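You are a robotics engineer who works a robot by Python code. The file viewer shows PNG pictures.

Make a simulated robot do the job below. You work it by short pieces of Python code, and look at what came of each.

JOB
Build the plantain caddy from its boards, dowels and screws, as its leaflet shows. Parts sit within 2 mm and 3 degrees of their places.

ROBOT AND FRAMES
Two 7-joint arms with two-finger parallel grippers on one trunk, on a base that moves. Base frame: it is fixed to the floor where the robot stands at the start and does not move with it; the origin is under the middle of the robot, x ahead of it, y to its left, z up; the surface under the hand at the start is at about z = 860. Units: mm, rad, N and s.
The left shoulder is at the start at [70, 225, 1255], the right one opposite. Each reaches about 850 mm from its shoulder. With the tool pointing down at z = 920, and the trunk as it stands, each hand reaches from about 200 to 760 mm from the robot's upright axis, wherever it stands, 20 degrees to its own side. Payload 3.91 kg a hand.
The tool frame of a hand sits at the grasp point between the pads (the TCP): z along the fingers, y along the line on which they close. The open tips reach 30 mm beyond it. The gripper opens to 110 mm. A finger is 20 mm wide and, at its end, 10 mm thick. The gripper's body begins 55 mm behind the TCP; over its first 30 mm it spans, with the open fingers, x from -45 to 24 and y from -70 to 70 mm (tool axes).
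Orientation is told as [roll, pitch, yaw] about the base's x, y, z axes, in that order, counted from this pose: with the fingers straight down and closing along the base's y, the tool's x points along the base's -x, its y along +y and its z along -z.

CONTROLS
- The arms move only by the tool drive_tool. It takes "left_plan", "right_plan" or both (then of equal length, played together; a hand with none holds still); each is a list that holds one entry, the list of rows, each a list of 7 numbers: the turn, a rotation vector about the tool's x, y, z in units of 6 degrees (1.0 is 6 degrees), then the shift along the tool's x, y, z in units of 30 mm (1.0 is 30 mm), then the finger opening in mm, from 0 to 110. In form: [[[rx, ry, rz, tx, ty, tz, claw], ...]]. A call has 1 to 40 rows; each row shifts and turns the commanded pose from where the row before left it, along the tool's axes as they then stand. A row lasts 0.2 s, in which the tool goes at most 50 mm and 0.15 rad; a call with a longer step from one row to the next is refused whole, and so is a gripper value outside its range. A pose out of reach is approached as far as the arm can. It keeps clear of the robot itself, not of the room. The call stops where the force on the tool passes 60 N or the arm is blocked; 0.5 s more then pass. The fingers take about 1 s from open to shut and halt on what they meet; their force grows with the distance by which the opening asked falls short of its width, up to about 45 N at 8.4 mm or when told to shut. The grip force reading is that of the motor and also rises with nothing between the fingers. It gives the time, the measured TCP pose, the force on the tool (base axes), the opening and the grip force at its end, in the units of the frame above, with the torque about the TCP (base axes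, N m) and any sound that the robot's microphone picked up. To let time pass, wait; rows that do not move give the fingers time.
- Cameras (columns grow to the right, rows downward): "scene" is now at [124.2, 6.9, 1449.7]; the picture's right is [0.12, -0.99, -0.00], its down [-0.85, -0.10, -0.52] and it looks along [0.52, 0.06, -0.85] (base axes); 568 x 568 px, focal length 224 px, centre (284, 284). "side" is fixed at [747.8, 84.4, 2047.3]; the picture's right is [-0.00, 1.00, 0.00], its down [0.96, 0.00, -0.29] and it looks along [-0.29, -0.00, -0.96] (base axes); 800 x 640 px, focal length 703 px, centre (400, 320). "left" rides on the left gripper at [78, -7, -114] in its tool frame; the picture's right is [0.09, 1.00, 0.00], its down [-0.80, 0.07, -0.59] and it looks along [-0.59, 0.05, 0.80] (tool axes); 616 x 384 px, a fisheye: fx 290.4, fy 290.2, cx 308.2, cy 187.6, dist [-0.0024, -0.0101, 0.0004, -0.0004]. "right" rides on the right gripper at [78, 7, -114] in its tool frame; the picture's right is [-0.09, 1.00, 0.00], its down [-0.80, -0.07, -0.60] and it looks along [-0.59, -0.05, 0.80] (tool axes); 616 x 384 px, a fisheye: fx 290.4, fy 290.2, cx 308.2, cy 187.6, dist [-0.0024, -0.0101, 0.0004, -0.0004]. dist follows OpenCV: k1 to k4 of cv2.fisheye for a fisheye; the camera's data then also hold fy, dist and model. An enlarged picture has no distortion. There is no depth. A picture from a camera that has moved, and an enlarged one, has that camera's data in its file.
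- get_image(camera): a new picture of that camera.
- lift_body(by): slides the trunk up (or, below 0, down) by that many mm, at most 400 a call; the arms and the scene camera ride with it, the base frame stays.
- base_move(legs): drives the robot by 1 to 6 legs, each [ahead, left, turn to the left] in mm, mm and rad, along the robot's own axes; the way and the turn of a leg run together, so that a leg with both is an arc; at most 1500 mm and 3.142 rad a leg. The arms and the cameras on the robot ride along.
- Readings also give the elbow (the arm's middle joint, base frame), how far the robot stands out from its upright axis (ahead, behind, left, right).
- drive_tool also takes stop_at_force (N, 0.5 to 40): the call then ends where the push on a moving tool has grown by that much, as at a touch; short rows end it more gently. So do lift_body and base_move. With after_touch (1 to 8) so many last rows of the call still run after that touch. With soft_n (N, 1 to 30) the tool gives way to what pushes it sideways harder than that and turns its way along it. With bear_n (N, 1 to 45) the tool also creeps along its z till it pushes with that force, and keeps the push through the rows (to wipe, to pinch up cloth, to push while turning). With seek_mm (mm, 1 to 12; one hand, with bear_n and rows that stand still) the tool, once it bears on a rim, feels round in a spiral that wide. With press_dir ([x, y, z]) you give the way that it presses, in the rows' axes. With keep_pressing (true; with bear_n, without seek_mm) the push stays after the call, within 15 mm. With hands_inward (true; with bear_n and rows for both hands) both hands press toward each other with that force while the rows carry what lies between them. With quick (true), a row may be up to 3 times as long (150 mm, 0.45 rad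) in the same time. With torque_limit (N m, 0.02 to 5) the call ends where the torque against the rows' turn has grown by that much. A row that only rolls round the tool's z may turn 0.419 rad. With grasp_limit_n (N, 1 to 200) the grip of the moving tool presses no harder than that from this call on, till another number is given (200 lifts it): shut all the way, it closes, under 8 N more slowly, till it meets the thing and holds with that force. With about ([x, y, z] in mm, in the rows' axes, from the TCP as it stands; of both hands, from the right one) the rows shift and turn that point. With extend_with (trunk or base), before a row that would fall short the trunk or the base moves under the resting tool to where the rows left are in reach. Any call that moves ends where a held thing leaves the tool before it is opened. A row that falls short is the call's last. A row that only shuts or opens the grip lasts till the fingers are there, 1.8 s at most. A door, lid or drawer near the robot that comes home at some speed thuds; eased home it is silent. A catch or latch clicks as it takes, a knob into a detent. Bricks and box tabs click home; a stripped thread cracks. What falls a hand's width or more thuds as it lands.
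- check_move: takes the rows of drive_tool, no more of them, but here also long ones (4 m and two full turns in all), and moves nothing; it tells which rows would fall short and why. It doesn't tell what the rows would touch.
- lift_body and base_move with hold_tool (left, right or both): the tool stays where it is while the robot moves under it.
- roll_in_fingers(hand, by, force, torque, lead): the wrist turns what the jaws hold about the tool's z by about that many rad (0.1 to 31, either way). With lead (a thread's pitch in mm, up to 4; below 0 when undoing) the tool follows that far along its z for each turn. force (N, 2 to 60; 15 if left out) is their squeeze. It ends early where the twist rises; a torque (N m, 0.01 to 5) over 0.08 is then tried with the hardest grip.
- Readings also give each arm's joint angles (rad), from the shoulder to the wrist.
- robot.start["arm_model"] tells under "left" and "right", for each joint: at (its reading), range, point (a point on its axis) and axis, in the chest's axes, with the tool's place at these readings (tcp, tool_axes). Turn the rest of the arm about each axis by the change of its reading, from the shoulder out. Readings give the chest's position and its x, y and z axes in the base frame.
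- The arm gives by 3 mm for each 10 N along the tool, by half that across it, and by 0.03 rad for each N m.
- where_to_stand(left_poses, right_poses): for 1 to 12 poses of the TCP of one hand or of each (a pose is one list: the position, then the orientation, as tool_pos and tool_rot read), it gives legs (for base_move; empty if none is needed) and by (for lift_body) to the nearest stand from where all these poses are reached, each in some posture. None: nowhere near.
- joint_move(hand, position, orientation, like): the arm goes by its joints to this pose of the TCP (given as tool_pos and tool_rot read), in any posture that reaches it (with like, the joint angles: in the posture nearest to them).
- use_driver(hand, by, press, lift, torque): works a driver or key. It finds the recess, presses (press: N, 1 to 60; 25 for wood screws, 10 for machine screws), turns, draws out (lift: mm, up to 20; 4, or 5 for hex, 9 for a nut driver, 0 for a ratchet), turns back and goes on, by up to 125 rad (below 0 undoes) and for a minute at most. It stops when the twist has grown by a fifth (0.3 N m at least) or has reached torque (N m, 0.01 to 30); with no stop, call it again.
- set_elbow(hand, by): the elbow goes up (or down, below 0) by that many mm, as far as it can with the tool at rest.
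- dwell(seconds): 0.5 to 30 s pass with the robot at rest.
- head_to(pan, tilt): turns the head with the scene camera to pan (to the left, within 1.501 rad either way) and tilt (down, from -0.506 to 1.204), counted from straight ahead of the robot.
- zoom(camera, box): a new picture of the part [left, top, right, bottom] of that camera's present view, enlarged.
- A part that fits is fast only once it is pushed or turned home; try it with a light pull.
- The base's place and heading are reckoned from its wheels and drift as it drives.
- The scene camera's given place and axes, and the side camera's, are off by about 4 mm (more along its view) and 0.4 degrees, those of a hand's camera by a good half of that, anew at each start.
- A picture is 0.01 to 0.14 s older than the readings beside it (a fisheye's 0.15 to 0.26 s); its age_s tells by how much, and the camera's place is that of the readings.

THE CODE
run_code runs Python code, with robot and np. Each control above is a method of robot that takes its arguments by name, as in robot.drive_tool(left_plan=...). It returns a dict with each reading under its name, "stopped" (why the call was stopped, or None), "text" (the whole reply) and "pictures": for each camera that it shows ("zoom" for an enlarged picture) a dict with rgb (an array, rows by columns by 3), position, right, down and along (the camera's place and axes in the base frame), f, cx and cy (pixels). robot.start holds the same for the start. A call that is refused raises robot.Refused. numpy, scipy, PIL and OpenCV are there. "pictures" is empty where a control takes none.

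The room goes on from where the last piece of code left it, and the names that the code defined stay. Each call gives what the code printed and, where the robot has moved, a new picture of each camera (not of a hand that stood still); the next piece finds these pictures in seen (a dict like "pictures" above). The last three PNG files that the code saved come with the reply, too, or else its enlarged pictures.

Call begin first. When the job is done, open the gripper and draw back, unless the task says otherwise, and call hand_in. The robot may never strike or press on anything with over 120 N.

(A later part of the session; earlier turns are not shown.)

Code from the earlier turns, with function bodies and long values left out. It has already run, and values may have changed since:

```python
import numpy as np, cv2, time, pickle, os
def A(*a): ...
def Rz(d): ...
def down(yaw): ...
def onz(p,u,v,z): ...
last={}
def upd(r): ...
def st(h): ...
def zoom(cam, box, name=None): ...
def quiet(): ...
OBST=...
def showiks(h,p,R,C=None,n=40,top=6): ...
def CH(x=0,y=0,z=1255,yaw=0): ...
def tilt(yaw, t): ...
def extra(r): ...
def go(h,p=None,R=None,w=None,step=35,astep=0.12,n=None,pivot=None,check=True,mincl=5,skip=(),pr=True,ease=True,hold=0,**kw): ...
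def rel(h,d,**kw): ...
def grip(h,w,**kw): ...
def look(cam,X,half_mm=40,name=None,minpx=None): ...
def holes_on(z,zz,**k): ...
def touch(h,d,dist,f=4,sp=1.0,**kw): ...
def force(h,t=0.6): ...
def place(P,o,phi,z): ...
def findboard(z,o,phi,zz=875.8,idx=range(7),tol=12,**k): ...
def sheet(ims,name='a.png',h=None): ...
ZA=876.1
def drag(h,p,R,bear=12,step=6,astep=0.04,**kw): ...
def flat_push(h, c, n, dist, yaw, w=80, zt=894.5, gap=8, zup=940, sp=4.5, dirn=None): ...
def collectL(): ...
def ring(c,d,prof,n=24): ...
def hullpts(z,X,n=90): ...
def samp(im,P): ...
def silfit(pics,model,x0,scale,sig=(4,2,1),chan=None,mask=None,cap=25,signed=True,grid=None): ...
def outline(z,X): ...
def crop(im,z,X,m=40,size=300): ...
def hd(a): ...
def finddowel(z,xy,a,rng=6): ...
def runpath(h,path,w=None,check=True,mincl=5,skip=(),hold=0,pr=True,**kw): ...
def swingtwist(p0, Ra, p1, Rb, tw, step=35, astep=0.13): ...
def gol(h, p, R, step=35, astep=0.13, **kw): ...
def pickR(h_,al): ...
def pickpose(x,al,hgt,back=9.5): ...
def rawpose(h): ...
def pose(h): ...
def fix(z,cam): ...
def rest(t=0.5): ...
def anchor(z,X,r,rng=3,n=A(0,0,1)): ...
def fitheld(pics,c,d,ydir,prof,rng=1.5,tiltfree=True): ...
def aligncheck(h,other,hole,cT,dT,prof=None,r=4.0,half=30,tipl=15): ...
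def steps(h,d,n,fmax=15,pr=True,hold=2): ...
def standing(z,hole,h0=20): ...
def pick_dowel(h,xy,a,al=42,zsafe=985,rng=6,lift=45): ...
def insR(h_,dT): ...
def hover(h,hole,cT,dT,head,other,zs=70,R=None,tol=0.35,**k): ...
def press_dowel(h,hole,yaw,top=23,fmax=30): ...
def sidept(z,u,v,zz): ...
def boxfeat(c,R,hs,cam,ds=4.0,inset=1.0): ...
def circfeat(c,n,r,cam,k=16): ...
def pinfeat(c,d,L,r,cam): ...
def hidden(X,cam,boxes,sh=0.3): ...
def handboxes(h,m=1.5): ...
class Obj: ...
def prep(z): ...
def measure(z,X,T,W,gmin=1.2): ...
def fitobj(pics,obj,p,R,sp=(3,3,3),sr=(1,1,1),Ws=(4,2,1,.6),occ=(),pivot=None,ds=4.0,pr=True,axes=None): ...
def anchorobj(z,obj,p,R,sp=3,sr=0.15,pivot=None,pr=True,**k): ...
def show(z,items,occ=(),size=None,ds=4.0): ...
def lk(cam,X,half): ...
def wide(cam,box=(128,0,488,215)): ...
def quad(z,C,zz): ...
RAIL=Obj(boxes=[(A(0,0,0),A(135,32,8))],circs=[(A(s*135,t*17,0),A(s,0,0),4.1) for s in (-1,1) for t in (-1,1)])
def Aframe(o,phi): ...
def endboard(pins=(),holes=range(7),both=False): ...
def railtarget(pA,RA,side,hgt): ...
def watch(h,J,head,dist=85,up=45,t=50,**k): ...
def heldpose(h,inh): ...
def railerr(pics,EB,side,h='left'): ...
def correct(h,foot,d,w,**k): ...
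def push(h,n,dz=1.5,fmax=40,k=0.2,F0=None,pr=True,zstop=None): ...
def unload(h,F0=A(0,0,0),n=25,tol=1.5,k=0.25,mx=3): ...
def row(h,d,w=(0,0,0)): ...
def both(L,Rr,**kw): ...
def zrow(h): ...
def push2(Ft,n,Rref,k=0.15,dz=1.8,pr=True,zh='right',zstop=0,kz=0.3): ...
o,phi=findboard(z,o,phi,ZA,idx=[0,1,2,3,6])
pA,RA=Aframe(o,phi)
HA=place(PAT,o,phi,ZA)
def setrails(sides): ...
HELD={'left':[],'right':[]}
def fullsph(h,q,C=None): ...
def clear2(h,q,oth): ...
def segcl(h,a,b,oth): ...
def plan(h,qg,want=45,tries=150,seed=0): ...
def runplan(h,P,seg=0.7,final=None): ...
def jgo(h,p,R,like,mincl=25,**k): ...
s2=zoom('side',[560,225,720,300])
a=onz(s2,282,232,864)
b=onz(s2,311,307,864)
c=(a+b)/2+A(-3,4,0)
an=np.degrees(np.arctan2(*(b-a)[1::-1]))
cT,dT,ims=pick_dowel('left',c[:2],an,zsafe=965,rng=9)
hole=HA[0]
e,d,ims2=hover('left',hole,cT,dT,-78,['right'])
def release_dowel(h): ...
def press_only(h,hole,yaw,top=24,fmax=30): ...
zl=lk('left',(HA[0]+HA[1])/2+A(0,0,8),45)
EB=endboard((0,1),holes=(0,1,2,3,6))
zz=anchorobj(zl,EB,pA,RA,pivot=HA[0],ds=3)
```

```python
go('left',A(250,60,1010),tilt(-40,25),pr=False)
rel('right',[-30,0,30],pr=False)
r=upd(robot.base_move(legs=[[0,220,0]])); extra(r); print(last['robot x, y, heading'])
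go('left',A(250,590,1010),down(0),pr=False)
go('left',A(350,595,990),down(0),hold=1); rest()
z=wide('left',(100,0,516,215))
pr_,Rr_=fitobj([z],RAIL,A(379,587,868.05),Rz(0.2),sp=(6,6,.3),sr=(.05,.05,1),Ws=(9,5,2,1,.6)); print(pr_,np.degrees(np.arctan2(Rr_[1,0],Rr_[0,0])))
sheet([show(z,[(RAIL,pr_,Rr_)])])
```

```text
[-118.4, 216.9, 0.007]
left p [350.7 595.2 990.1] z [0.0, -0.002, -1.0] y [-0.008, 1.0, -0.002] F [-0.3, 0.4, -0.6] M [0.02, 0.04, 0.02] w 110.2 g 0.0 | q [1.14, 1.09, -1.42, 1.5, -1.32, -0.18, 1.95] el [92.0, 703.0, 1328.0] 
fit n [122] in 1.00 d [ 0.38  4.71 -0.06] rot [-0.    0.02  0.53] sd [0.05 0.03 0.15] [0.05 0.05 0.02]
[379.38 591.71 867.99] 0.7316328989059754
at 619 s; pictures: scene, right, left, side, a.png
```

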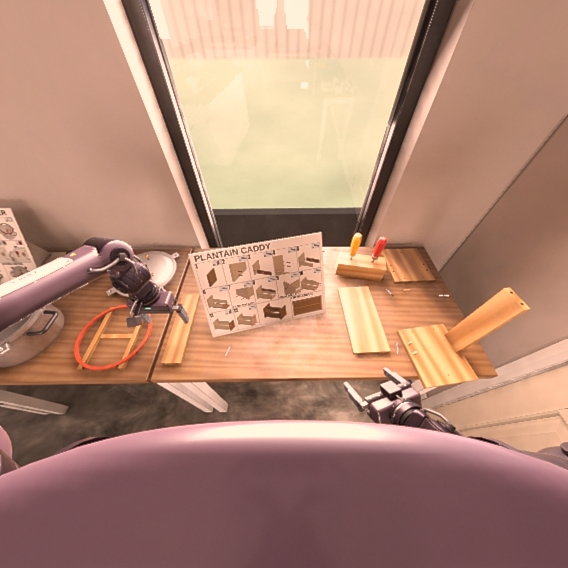

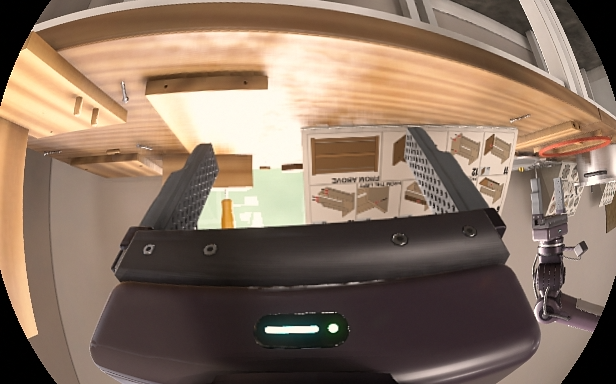

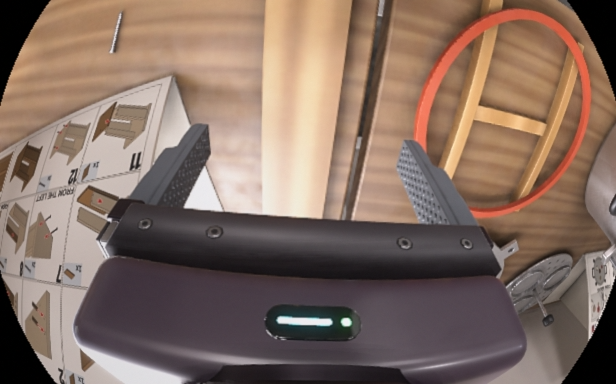

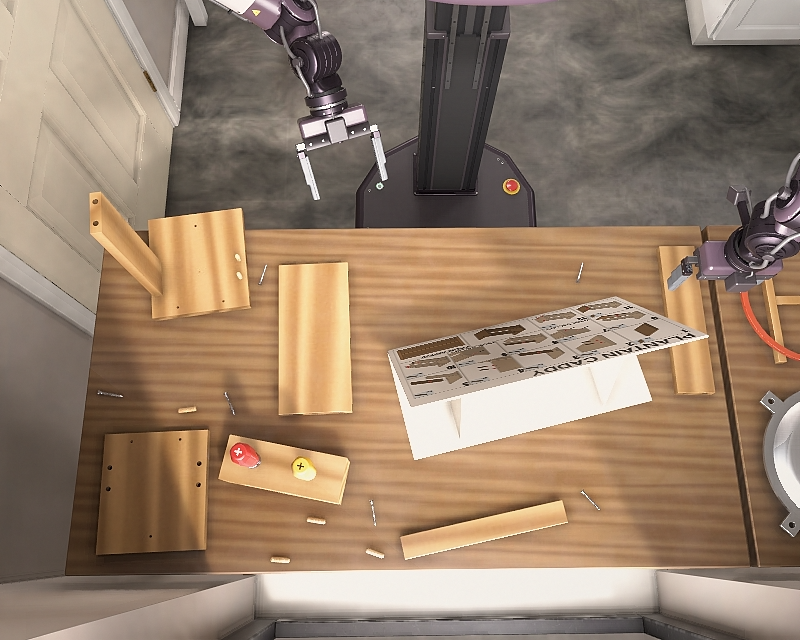

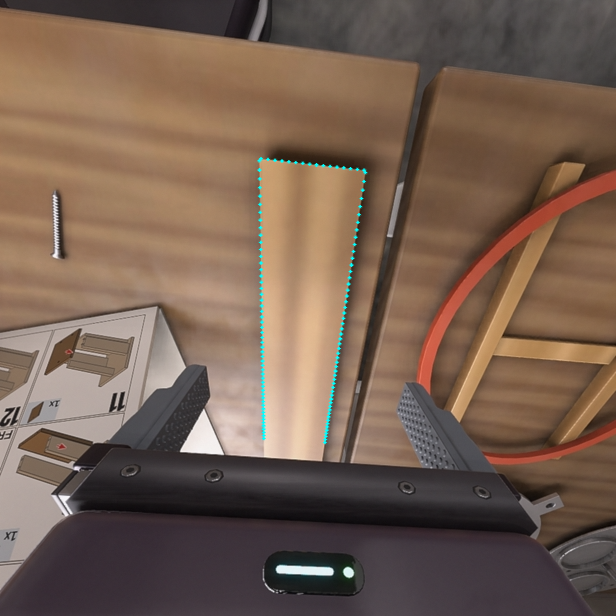

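```python
a=np.degrees(np.arctan2(Rr_[1,0],Rr_[0,0]))
go('left',A(pr_[0],pr_[1],925),down(a),w=82,hold=1,pr=False); rest()
z=wide('left',(100,0,516,215)); pr_,Rr_=fitobj([z],RAIL,pr_,Rr_,sp=(2,2,.3),sr=(.05,.05,.4)); a=np.degrees(np.arctan2(Rr_[1,0],Rr_[0,0]))
go('left',A(pr_[0],pr_[1],895),down(a),step=10,pr=False)
touch('left',[0,0,-1],9,f=2.5,sp=0.6); rel('left',[0,0,0.5],pr=False)
grip('left',70); grip('left',40); rest(); st('left')
z=wide('left',(100,0,516,215)); pr_,Rr_=fitobj([z],RAIL,pr_,Rr_,sp=(2,2,.3),sr=(.05,.05,.4)); p,R=pose('left')
inh=(R.T@(pr_-p),R.T@Rr_); print(inh)
rel('left',[0,0,40],step=10,pr=False); print(force('left'))
go('left',A(200,590,1000),down(0),step=20,pr=False)
HELD['left']=[(A(s,0,22),36) for s in (-100,-50,50,100)]
gol('left',A(230,420,1060),tilt(-60,60)@Rz(180),step=20,astep=0.08)
```

```text
fit n [110] in 1.00 d [ 0.05  0.97 -0.52] rot [-0.    0.01  0.02] sd [0.06 0.03 0.12] [0.05 0.05 0.03]
  >> stopped in row 12 (left hand): the force on the tool changed by as much as was asked; the commanded pose now lies on the row's line, as far along as the tool got
left p [380.8 590.  891. ] z [-0.002, 0.008, -1.0] y [-0.014, 1.0, 0.008] F [-0.3, -0.1, 0.4] M [0.0, 0.49, 0.03] w 63.6 g 45.1 | q [1.02, 0.85, -1.48, 1.13, -1.13, -0.18, 1.8] el [129.0, 658.0, 1281.0] 
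fit n [64] in 1.00 d [ 0.04 -2.39  0.48] rot [ 0.    0.02 -0.1 ] sd [2.   0.06 0.12] [0.05 0.05 0.04]
(array([ 1.  ,  0.06, 22.8 ]), array([[-1.  , -0.  ,  0.  ],
       [-0.  ,  1.  ,  0.01],
       [-0.  ,  0.01, -1.  ]]))
(array([-1.1, -0.6, -1.6]), array([ 0.02,  0.02, -0.05]))
left p [ 228.1  420.1 1058.9] z [0.425, -0.756, -0.498] y [-0.872, -0.49, -0.0] F [0.7, 0.4, -2.5] M [0.02, 0.02, 0.0] w 63.6 g 44.7 | q [0.63, 1.66, -1.5, 2.24, 0.01, 0.27, -2.3] el [-54.0, 744.0, 1390.0]
at 645 s; pictures: scene, left, side, 857_zoom.png, 865_zoom.png
```

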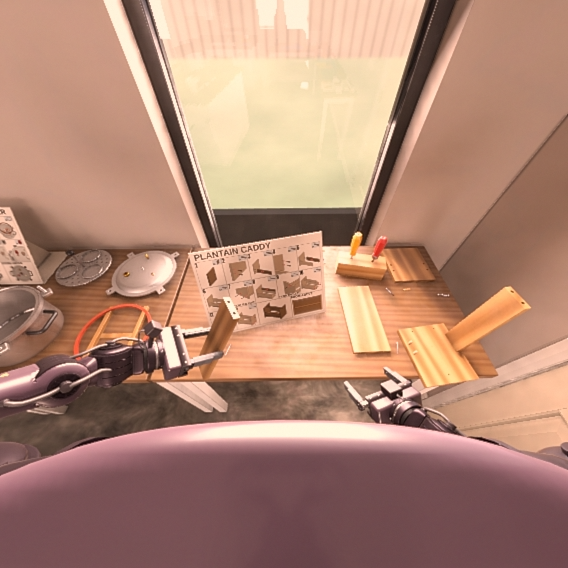

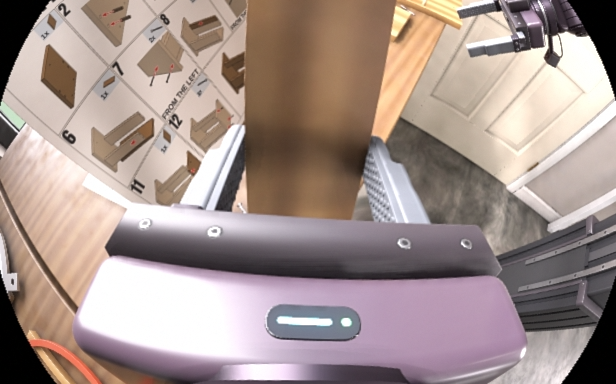

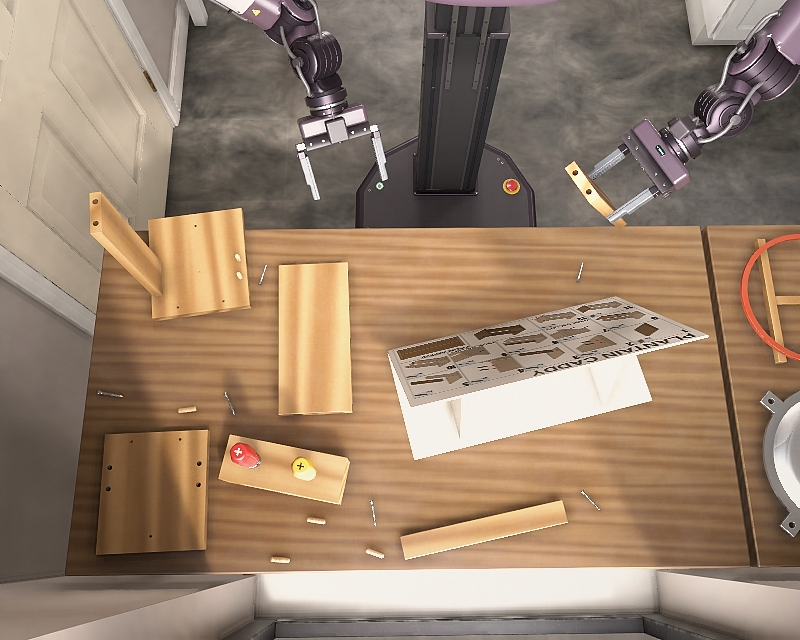

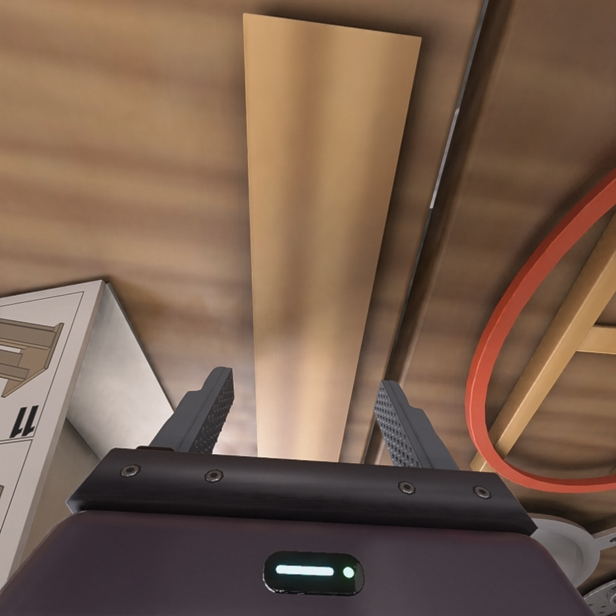

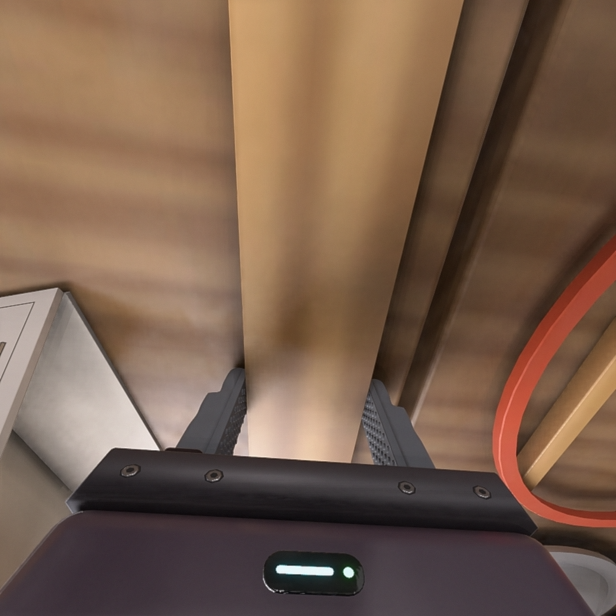

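```python
r=upd(robot.base_move(legs=[[0,-220,-0.007]])); extra(r); print(last['robot x, y, heading'])
go('right',A(235,-250,1000),tilt(10,12),hold=1,pr=False); rest()
z=wide('right'); o,phi=findboard(z,o,phi,ZA,idx=[2,3,6]); pA,RA=Aframe(o,phi)
EB=endboard((0,1),holes=(0,1,2,3,6))
pA,RA=fitobj([z],EB,pA,RA,sp=(1,1,.3),sr=(.05,.05,.4),occ=RAIL.wboxes(*railtarget(pA,RA,1,0))); phi=np.degrees(np.arctan2(RA[1,0],RA[0,0])); o=pA[:2]; pA,RA=Aframe(o,phi); print(o,phi); setrails([1])
J=pA+RA@A(58,-73,15)
watch('right',J,-22,dist=105,pr=False)
pt,Rt_=railtarget(pA,RA,-1,19+25); Rtool=Rt_@inh[1].T; ptool=pt-Rtool@inh[0]
go('left',A(270,0,1070),Rtool,step=20,astep=0.08,pr=False)
go('left',ptool,Rtool,step=20,pr=False); go('left',ptool-A(0,0,19),Rtool,step=10,hold=1); rest()
z1=lk('right',J+A(0,0,12),62); z1['occ']+=RAIL.wboxes(*railtarget(pA,RA,1,0))
watch('right',J,40,dist=110); rest(); z2=lk('right',J+A(0,0,12),62); z2['occ']+=RAIL.wboxes(*railtarget(pA,RA,1,0))
foot,e,w,ims=railerr([z1,z2],EB,-1); sheet(ims,h=500)
```

```text
[-119.5, -1.1, 0.002]
board [ 361.13 -259.11] -171.54 err 0.17 [3, 6]
fit n [290] in 0.78 d [-0.31  0.02  0.38] rot [ 0.02  0.04 -0.04] sd [0.03 0.04 0.05] [0.04 0.03 0.02]
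[ 360.83 -259.08] -171.57592041517228
left p [ 289.6 -172.2 1035.6] z [0.133, -0.991, 0.006] y [-0.991, -0.133, 0.006] F [-0.6, 0.1, -1.2] M [0.04, 0.0, 0.03] w 63.6 g 45.4 | q [0.66, 0.39, -1.52, 1.47, 0.06, 0.42, -2.44] el [125.0, 322.0, 1169.0] 
Traceback (most recent call last):
  File "code66", line 13, in <module>
    watch('right',J,40,dist=110); rest(); z2=lk('right',J+A(0,0,12),62); z2['occ']+=RAIL.wboxes(*railtarget(pA,RA,1,0))
    ~~~~~^^^^^^^^^^^^^^^^^^^^^^^
  File "code42", line 16, in watch
    gol(h,J-hd(head)*dist+A(0,0,up),tilt(head,t),w=110,hold=1,**k)
    ~~~^^^^^^^^^^^^^^^^^^^^^^^^^^^^^^^^^^^^^^^^^^^^^^^^^^^^^^^^^^^
RuntimeError: right hand would fall short: row 18, 19, 20, 22, 24, 26, 28, 30, 32, 34, 35, 36, 37, 38, 39, 40 (row 18: joint 3, 5 at its end (1 is at the shoulder); short by 3.0 mm and 0.07 rad; another posture of the arm reaches the last pose; with extend_with the robot looks for a place from which the rows are in reach){'ok': False, 'cl': (89, 'rail16'), 'sc': 31, 'mg': 0.02}
at 661 s; pictures: scene, right, left, side, 879_zoom.png, 889_zoom.png
```

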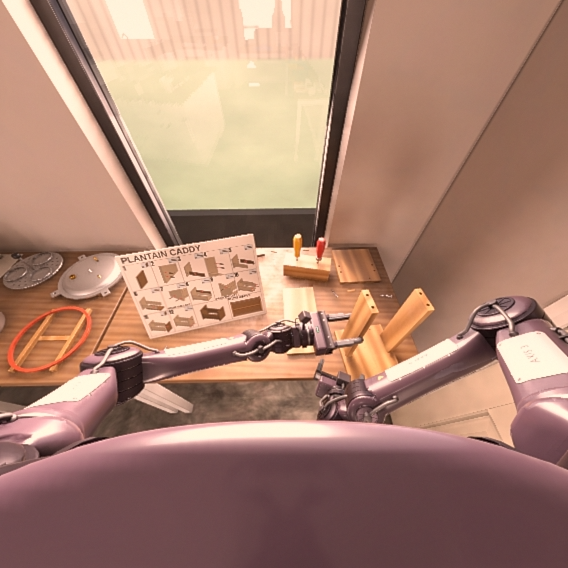

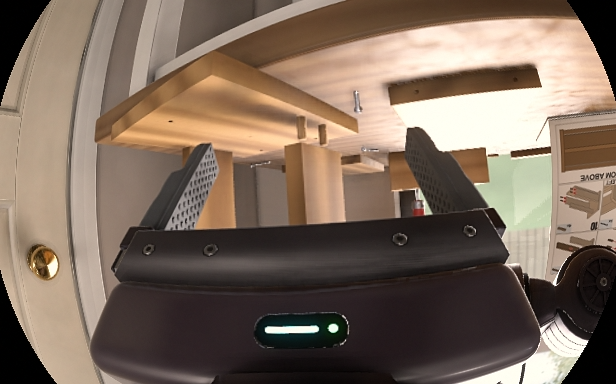

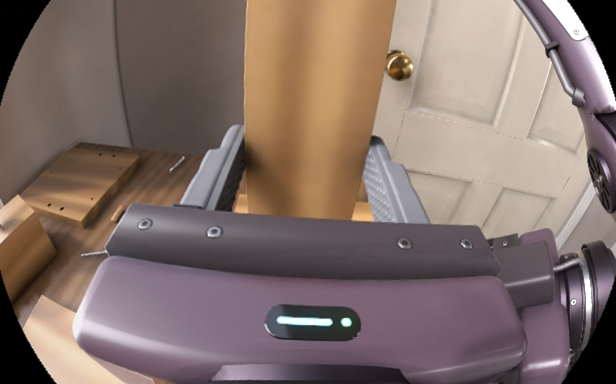

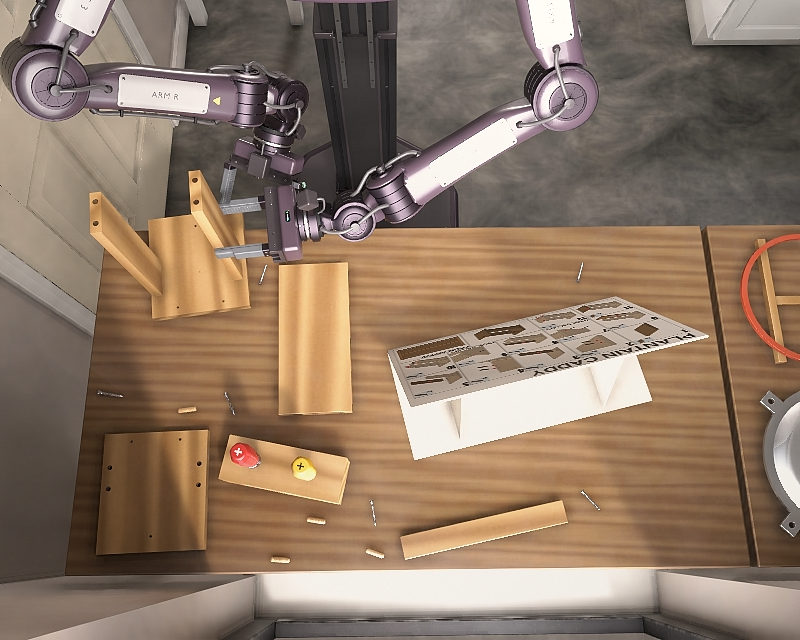

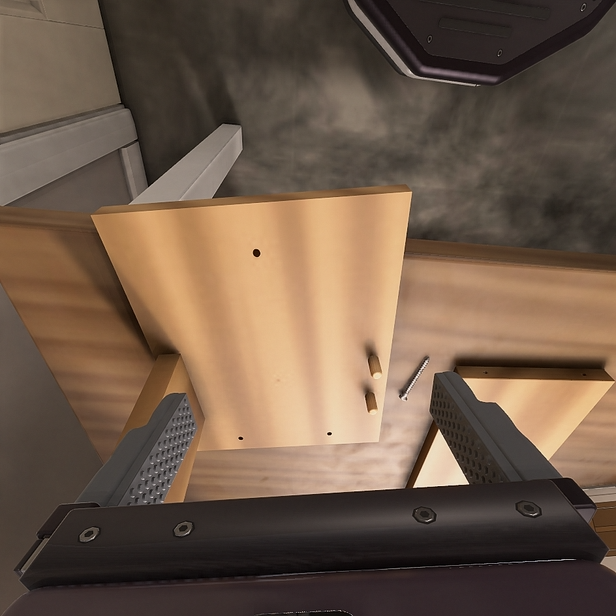

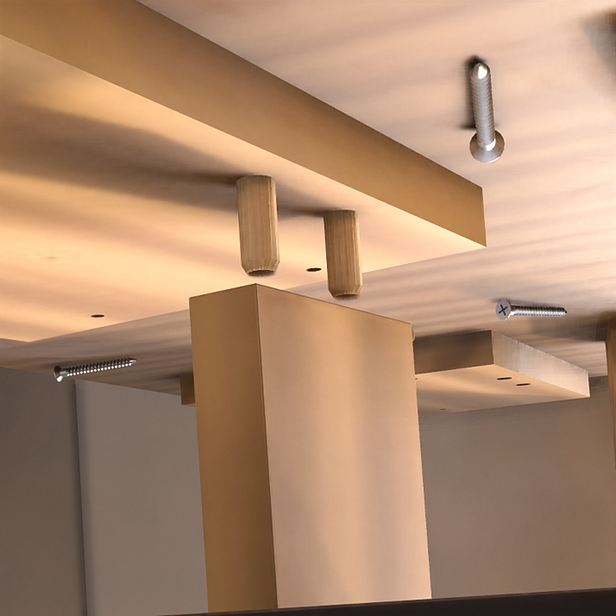

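```python
st('right')
def watch(h,J,head,dist=85,up=45,t=50,**k):
    go(h,J-hd(head)*dist+A(0,0,up),tilt(head,t),w=110,hold=1,**k)
watch('right',J,40,dist=110); rest(); z2=lk('right',J+A(0,0,12),62); z2['occ']+=RAIL.wboxes(*railtarget(pA,RA,1,0))
foot,e,w,ims=railerr([z1,z2],EB,-1); sheet(ims,h=500)
```

```text
right p [ 195.52 -158.31  935.73] z [0.711, -0.286, -0.642] y [0.373, 0.928, -0.001] F [0.5, 0.1, 0.5] M [0.01, -0.01, 0.02] w 109.9 g 0.0 | q [1.08, 0.58, -2.34, 2.08, -0.16, -1.71, 2.64] el [170.0, -376.0, 1263.0] 
Traceback (most recent call last):
  File "code67", line 5, in <module>
    watch('right',J,40,dist=110); rest(); z2=lk('right',J+A(0,0,12),62); z2['occ']+=RAIL.wboxes(*railtarget(pA,RA,1,0))
    ~~~~~^^^^^^^^^^^^^^^^^^^^^^^
  File "code67", line 4, in watch
    go(h,J-hd(head)*dist+A(0,0,up),tilt(head,t),w=110,hold=1,**k)
    ~~^^^^^^^^^^^^^^^^^^^^^^^^^^^^^^^^^^^^^^^^^^^^^^^^^^^^^^^^^^^
RuntimeError: right hand would fall short: row 3, 4, 5, 6, 7, 8, 9, 10, 11 (row 3: joint 3, 7 at its end (1 is at the shoulder); short by 7.0 mm and 0.07 rad; another posture of the arm reaches the last pose; with extend_with the robot looks for a place from which the rows are in reach){'ok': False, 'cl': (90, 'rail16'), 'sc': 2, 'mg': 0.02}
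at 661 s; pictures: scene, side
```

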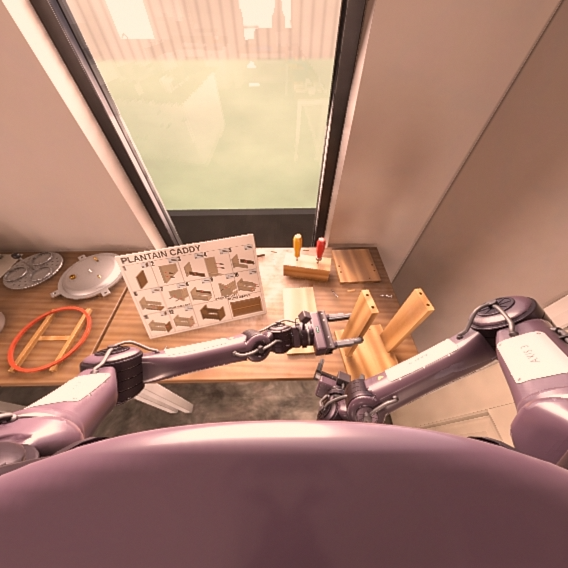

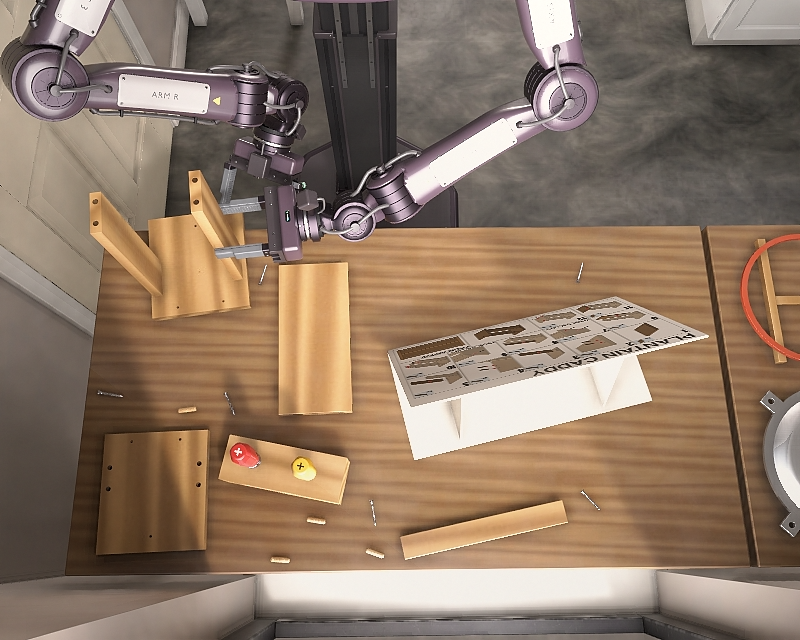

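```python
OBST['A']=(pA+RA@A(81,0,-8),RA,A(95,85,8))
p=J-hd(40)*115+A(0,0,50); R=tilt(40,50); _=showiks('right',p,R,top=3)
go('right',A(150,-175,960),tilt(-15,50),pr=False)
jgo('right',p,R,[0.3,1.3,-1.6,2.1,0.4,0,0.7],mincl=20,tries=200)
rest(); z2=lk('right',J+A(0,0,12),62); z2['occ']+=RAIL.wboxes(*railtarget(pA,RA,1,0))
foot,e,w,ims=railerr([z1,z2],EB,-1); _=railerr([z2],EB,-1); sheet(ims,h=500)
```

```text
q [0.56, 1.5, -1.81, 2.01, 0.37, 0.03, 0.89] mg 0.50 el [-32.0, -520.0, 1358.0] (66, 'rail116') 216
  q [0.34, 1.5, -1.58, 2.01, 0.35, 0.04, 0.88] mg 0.50 el [-36.0, -520.0, 1357.0] (66, 'rail116') 216
  q [0.05, 1.5, -1.27, 2.01, 0.33, 0.04, 0.87] mg 0.50 el [-42.0, -520.0, 1355.0] (66, 'rail116') 216
plan clearance 24 rail120 cap 23 vias 1
right p [ 204.4 -269.6  941.2] z [0.587, 0.491, -0.643] y [-0.642, 0.767, 0.0] F [-0.8, 0.3, 0.4] M [0.01, 0.05, 0.0] w 109.9 g 0.2 | q [0.42, 1.5, -1.67, 2.02, 0.37, 0.03, 0.88] el [-34.0, -521.0, 1358.0] 
fit n [77, 80] in 0.94 d [-0.42  0.88 -0.87] rot [ 0.12  0.13 -0.24] sd [0.07 0.06 0.04] [0.11 0.09 0.06]
foot err (u,v,z) [ 0.38 -0.78 24.86] turn needed (u,v,z) deg [-0.07  0.26  0.35]
fit n [81] in 0.94 d [ 0.84  1.94 -1.24] rot [ 0.05  0.12 -0.29] sd [0.62 0.5  0.18] [0.16 0.14 0.14]
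foot err (u,v,z) [-1.03 -1.65 24.48] turn needed (u,v,z) deg [-0.14  0.26  0.4 ]
at 669 s; pictures: scene, right, side, a.png
```

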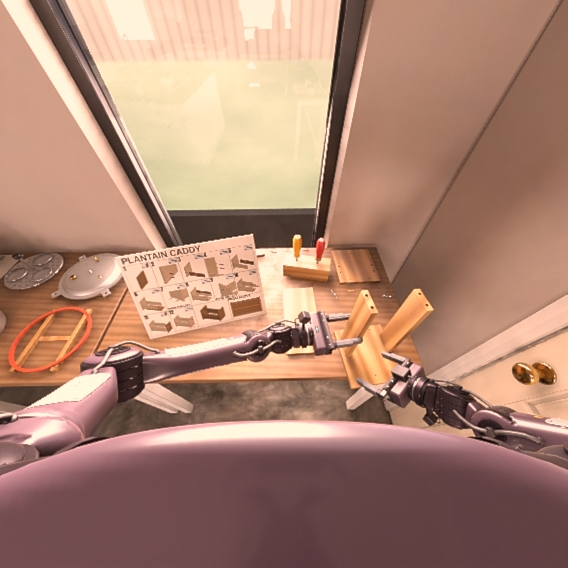

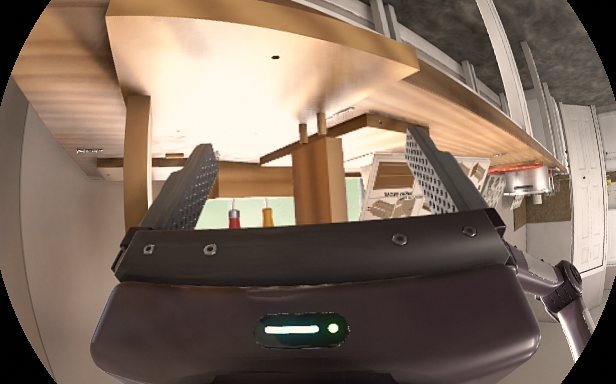

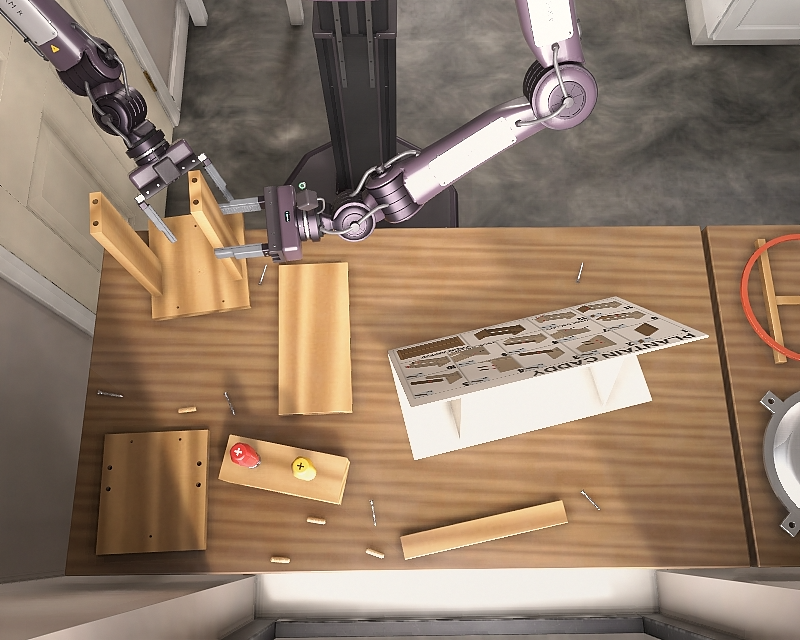

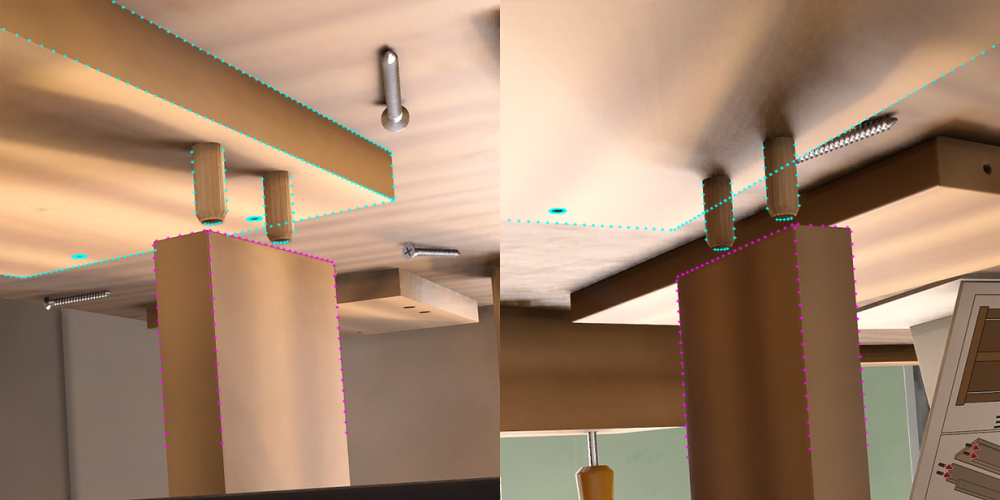

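```python
correct('left',foot,RA@(-e+A(0,0,22)),w); rest()
z2=lk('right',J+A(0,0,12),62); z2['occ']+=RAIL.wboxes(*railtarget(pA,RA,1,0)); foot,e,w,ims=railerr([z2],EB,-1)
log=push('left',18,fmax=22,pr=False,F0=A(0,0,-2)); print(log)
unload('left',k=0.3)
rest(); z2=lk('right',J+A(0,0,12),62); sheet([z2],h=450)
assert last['left_tool_pos'][2]<1026.5
grip('left',90); p,R=pose('left'); rel('left',-R[:,2]*70,step=15,pr=False)
```

```text
fit n [86] in 0.83 d [ 0.75  1.51 -2.71] rot [ 0.36 -0.14 -0.38] sd [0.63 0.5  0.22] [0.19 0.21 0.13]
foot err (u,v,z) [-2.42 -0.84 18.48] turn needed (u,v,z) deg [ 0.22 -0.6  -0.07]
[(1029.9, [0, -1, 0]), (1030.1, [1, 0, 1]), (1028.7, [0, 0, 0]), (1026.5, [0, 0, 2]), (1026.4, [0, 1, 4]), (1026.0, [-1, 2, 6]), (1025.1, [-1, 2, 8]), (1024.7, [-1, 1, 8]), (1024.8, [-1, 2, 13]), (1024.3, [-1, 1, 14]), (1023.9, [-1, 2, 17]), (1023.5, [-1, 2, 17]), (1023.5, [-1, 1, 18]), (1023.1, [-1, 0, 20]), (1023.0, [-2, 1, 22])]
left p [ 289.5 -173.8 1022.3] z [0.147, -0.989, 0.01] y [-0.989, -0.147, -0.003] F [0.0, 0.1, -0.8] M [-0.46, 0.01, 0.0] w 63.6 g 45.2 | q [0.64, 0.36, -1.52, 1.41, 0.09, 0.45, -2.45] el [121.0, 315.0, 1168.0]
at 690 s; pictures: scene, left, side, a.png
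```

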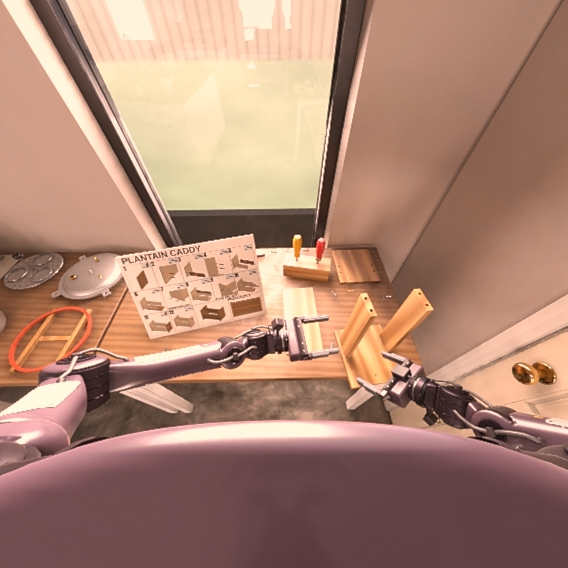

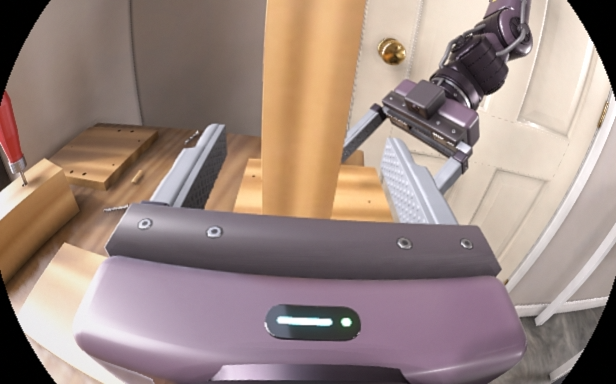

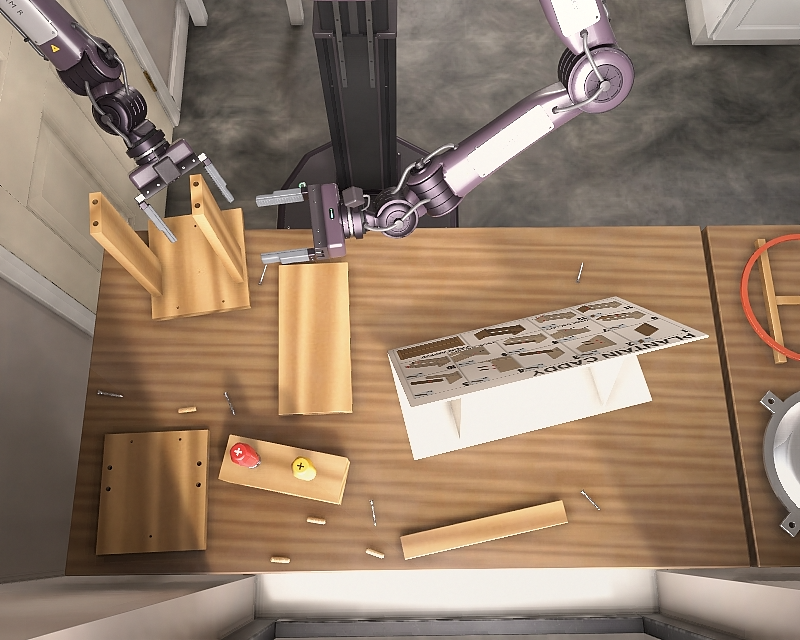

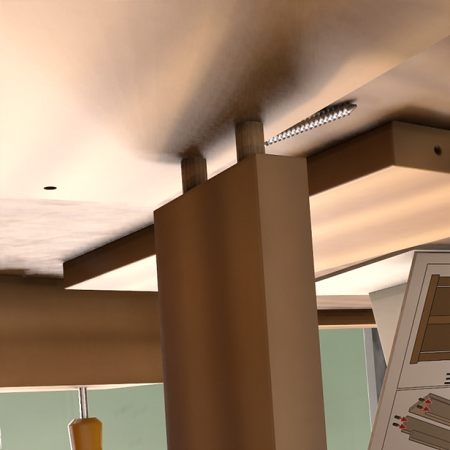

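```python
HELD['left']=[]; setrails([1,-1])
go('right',A(150,-290,990),tilt(35,45),w=0,pr=False)
r=upd(robot.lift_body(by=1440-last['chest position'][2])); extra(r)
top=pA+RA@A(58,-73,282)
L=showiks('right',top+A(0,0,60),down(98.5),top=3)
go('right',A(170,-260,1130),tilt(60,35),pr=False)
go('right',A(220,-220,1225),tilt(90,18))
go('right',top+A(0,0,58),down(98.5),hold=1); rest()
z=lk('right',top,40); hs=holes_on(z,top[2],rmin=8,rmax=50); print(hs); sheet([z],h=350)
```

```text
q [2.38, 0.68, -2.41, 2.12, -1.04, 0.38, 1.13] mg 0.16 el [126.0, -402.0, 1604.0] (126, 'rail-115') 128
  q [2.03, 0.85, -1.96, 2.08, -1.39, 0.24, 1.04] mg 0.07 el [143.0, -437.0, 1526.0] (126, 'rail-115') 144
  q [-0.67, 2.55, 0.61, 2.13, -0.9, 0.43, 1.18] mg 0.02 el [120.0, -383.0, 1629.0] (126, 'rail-116') 120
right p [ 218.8 -219.6 1225.8] z [-0.006, 0.313, -0.95] y [-1.0, -0.003, 0.006] F [0.4, 0.3, 0.0] M [0.0, -0.02, 0.01] w 0.0 g 32.5 | q [1.34, 1.38, -1.18, 2.36, -1.46, 0.26, 1.01] el [29.0, -512.0, 1434.0] 
right p [ 296.1 -196.4 1214.9] z [0.002, -0.006, -1.0] y [-0.989, -0.148, -0.001] F [-0.9, 0.3, 0.3] M [0.0, -0.01, -0.02] w 0.0 g 32.8 | q [1.95, 0.88, -1.87, 2.09, -1.45, 0.2, 1.04] el [144.0, -439.0, 1512.0] 
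[[ 276.59 -199.55 1158.1     8.13  428.05  303.98]
 [ 310.14 -194.53 1158.1     8.06  180.8   324.27]]
at 699 s; pictures: scene, right, left, side, a.png
```

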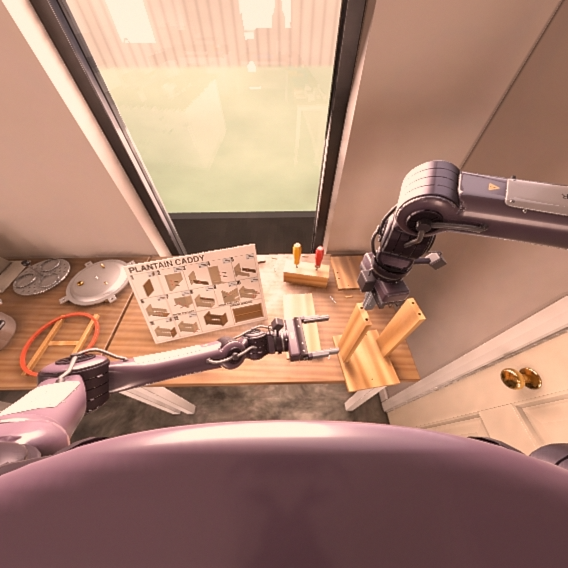

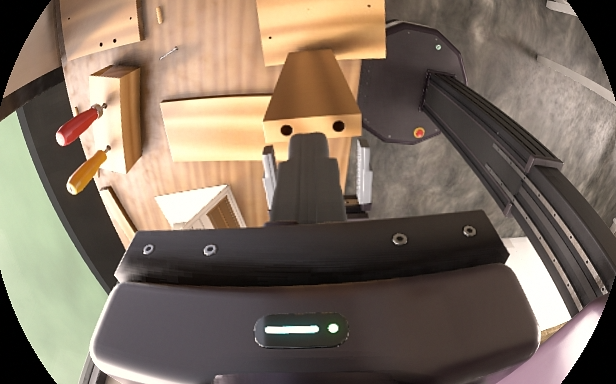

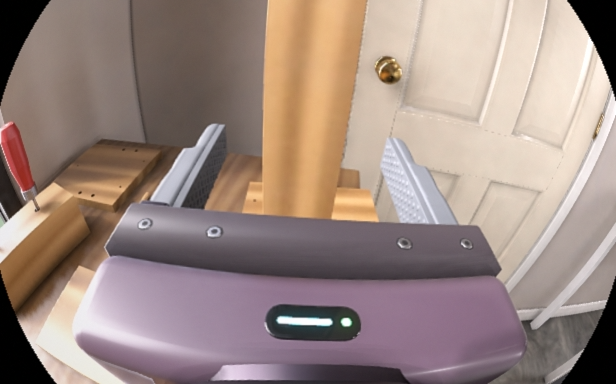

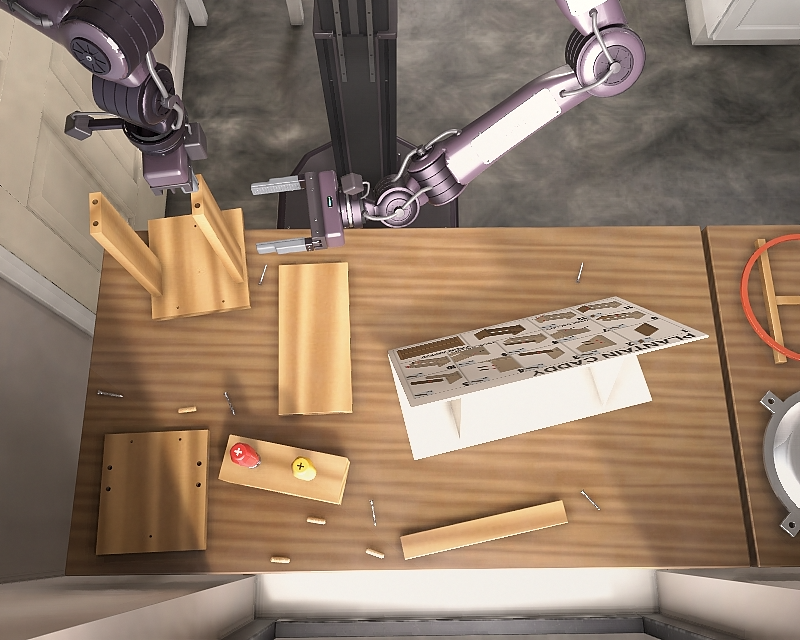

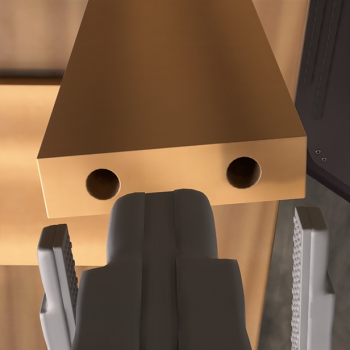

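```python
def push2(Ft,n,k=0.15,dz=1.8,pr=True,kz=0.3,km=('left',),kr=0.025):
    for i in range(n):
        rows={}; done=True
        for h in ('left','right'):
            F=np.array(last[h+'_force']); d=np.r_[F[:2]*(np.abs(F[:2])>1.5)*k,-np.clip((Ft[h]-F[2])*kz,-dz*1.5,dz)]
            if abs(Ft[h]-F[2])>2.2: done=False
            M=np.array(last[h+'_moment']); w=M*(np.abs(M)>0.1)*kr if h in km else np.zeros(3)
            if h in km and np.abs(M).max()>0.2 and Ft[h]==0: done=False
            rows[h]=[row(h,d,w),zrow(h),zrow(h)]
        if done and i>0: break
        both(rows['left'],rows['right'])
        if pr: print(i,'L',last['left_tool_pos'][2],last['left_force'],last['left_moment'],'R',last['right_tool_pos'][2],last['right_force'],'sum %.0f'%(last['left_force'][2]+last['right_force'][2]))
        if last['stopped']: break
tc=hs[:,:3].mean(0)
go('right',tc+A(0,0,33),down(98.5),step=12,hold=1,pr=False)
log=push('right',26,dz=2,fmax=44,k=0.15,pr=False); print(log[-4:])
g=(pA+RA@A(58,-73,0))*0.2+tc*0.8; g[2]=1098; Rg=tilt(phi+90,90)@Rz(180)
go('left',g-Rg[:,2]*85,Rg,w=86,pr=False); go('left',g-Rg[:,2]*3,Rg,step=15,hold=1,pr=False); rest()
print(robot.check_move(left_plan=[[row('left',[0,0,-40])]])['text'])
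z=wide('left'); pt,Rt_=railtarget(pA,RA,-1,8); p1,R1=fitobj([z],RAIL,pt,Rt_,sp=(3,3,2),sr=(.3,.3,.3)); p,R=pose('left'); print(R.T@(p1-p))
rel('left',R[:,1]*(R[:,1]@(p1-p)),pr=False,hold=1)
grip('left',70); grip('left',40); rest(); st('left')
push2({'left':37,'right':51},26); quiet()
```

```text
[(1183.0, [-2, -1, 35]), (1183.8, [-1, -1, 40]), (1183.4, [-1, -2, 42]), (1182.3, [-2, -1, 47])]
every row is in reach
fit n [69] in 0.84 d [ 0.82  1.62 -2.46] rot [ 0.03 -0.04  0.01] sd [0.19 0.44 0.06] [0.22 0.1  0.28]
[-80.69  -1.2    0.12]
left p [ 292.7 -195.4 1097.4] z [0.153, -0.988, -0.001] y [-0.988, -0.153, -0.001] F [-1.9, -1.7, -0.5] M [-0.12, 0.0, 0.05] w 63.7 g 44.7 | q [0.68, 0.33, -1.51, 1.45, 0.06, 0.35, -2.42] el [133.0, 308.0, 1218.0] 
0 L 1096.8 [-2.3, -0.4, 2.5] [0.36, 0.0, -0.02] R 1181.1 [-0.7, -1.7, 48.0] sum 50
1 L 1096.4 [-3.0, 1.0, 5.1] [0.17, 0.12, -0.01] R 1180.7 [-0.9, -1.9, 48.2] sum 53
2 L 1096.7 [0.8, 1.2, 6.2] [-0.17, 0.12, -0.07] R 1180.0 [-2.6, -3.1, 49.4] sum 56
3 L 1096.3 [0.8, 0.0, 8.8] [0.01, -0.2, -0.07] R 1179.6 [-0.9, -0.4, 48.6] sum 57
4 L 1094.6 [-0.6, 0.9, 11.8] [0.4, -0.08, -0.12] R 1180.2 [0.0, -0.7, 48.4] sum 60
5 L 1094.1 [-1.3, 0.7, 14.9] [-0.26, 0.16, 0.32] R 1179.7 [0.0, -2.4, 48.4] sum 63
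6 L 1094.7 [-2.2, 0.8, 17.1] [0.11, 0.01, 0.0] R 1177.8 [0.7, -1.5, 48.4] sum 66
7 L 1094.4 [-0.3, 0.7, 16.8] [-0.05, -0.08, -0.16] R 1177.9 [0.6, -2.7, 51.1] sum 68
8 L 1094.2 [-2.1, 1.3, 20.5] [0.35, 0.01, -0.12] R 1177.7 [0.7, -0.5, 48.1] sum 69
9 L 1093.0 [-1.0, 1.0, 21.8] [0.01, 0.05, 0.02] R 1177.4 [1.3, -1.1, 49.6] sum 71
10 L 1092.7 [-1.0, 2.0, 26.9] [0.18, 0.25, -0.04] R 1177.1 [1.7, -1.8, 45.3] sum 72
11 L 1092.1 [0.8, -1.0, 25.4] [-0.2, -0.09, -0.08] R 1176.4 [0.7, -1.2, 51.8] sum 77
12 L 1091.8 [-0.9, 0.2, 28.8] [0.11, -0.02, 0.06] R 1176.1 [0.5, -1.8, 51.0] sum 80
13 L 1090.7 [-1.6, 0.2, 30.4] [-0.29, -0.07, 0.3] R 1175.2 [1.1, -1.7, 48.2] sum 79
14 L 1090.4 [0.0, 1.2, 33.0] [0.15, 0.06, -0.32] R 1175.2 [0.6, -2.1, 50.0] sum 83
15 L 1090.3 [-1.9, 2.3, 34.7] [-0.01, 0.07, 0.45] R 1175.2 [2.2, -2.0, 49.9] sum 85
16 L 1090.3 [-0.2, 1.3, 35.1] [0.12, 0.08, -0.03] R 1175.2 [0.8, -1.5, 51.9] sum 87
at 729 s; pictures: scene, right, left, side, q.png
```

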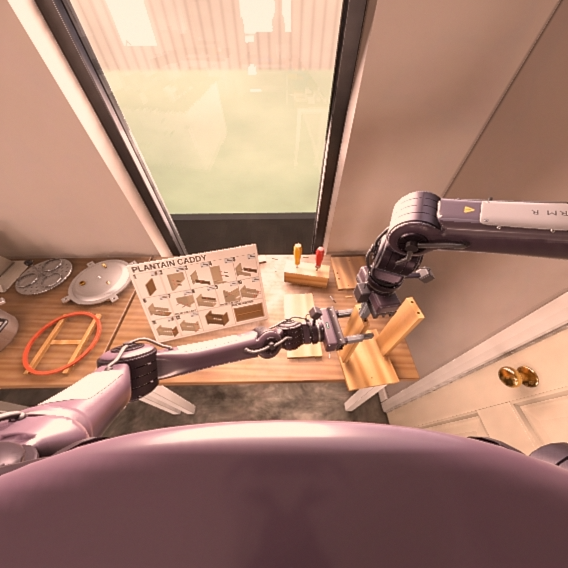

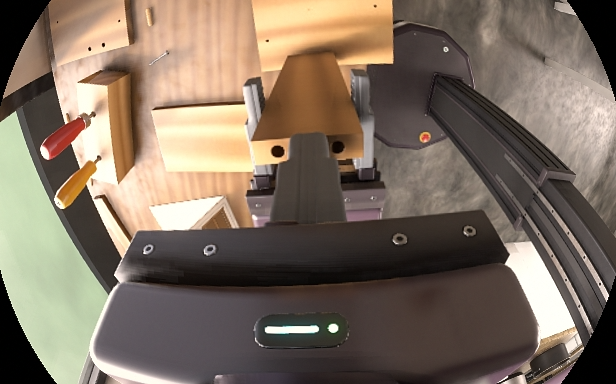

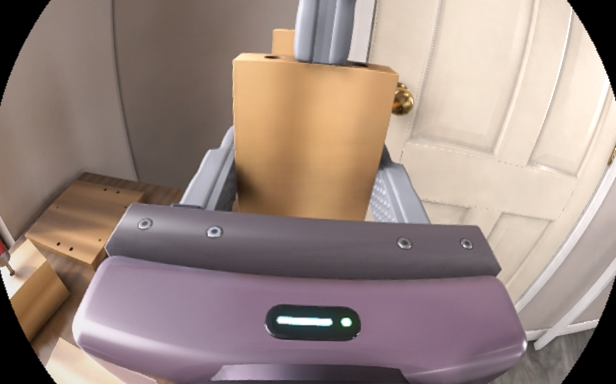

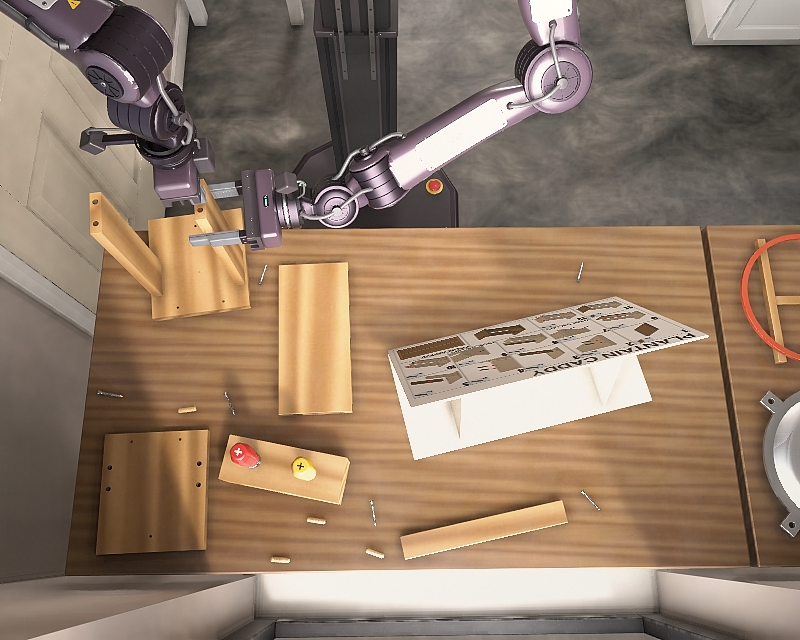

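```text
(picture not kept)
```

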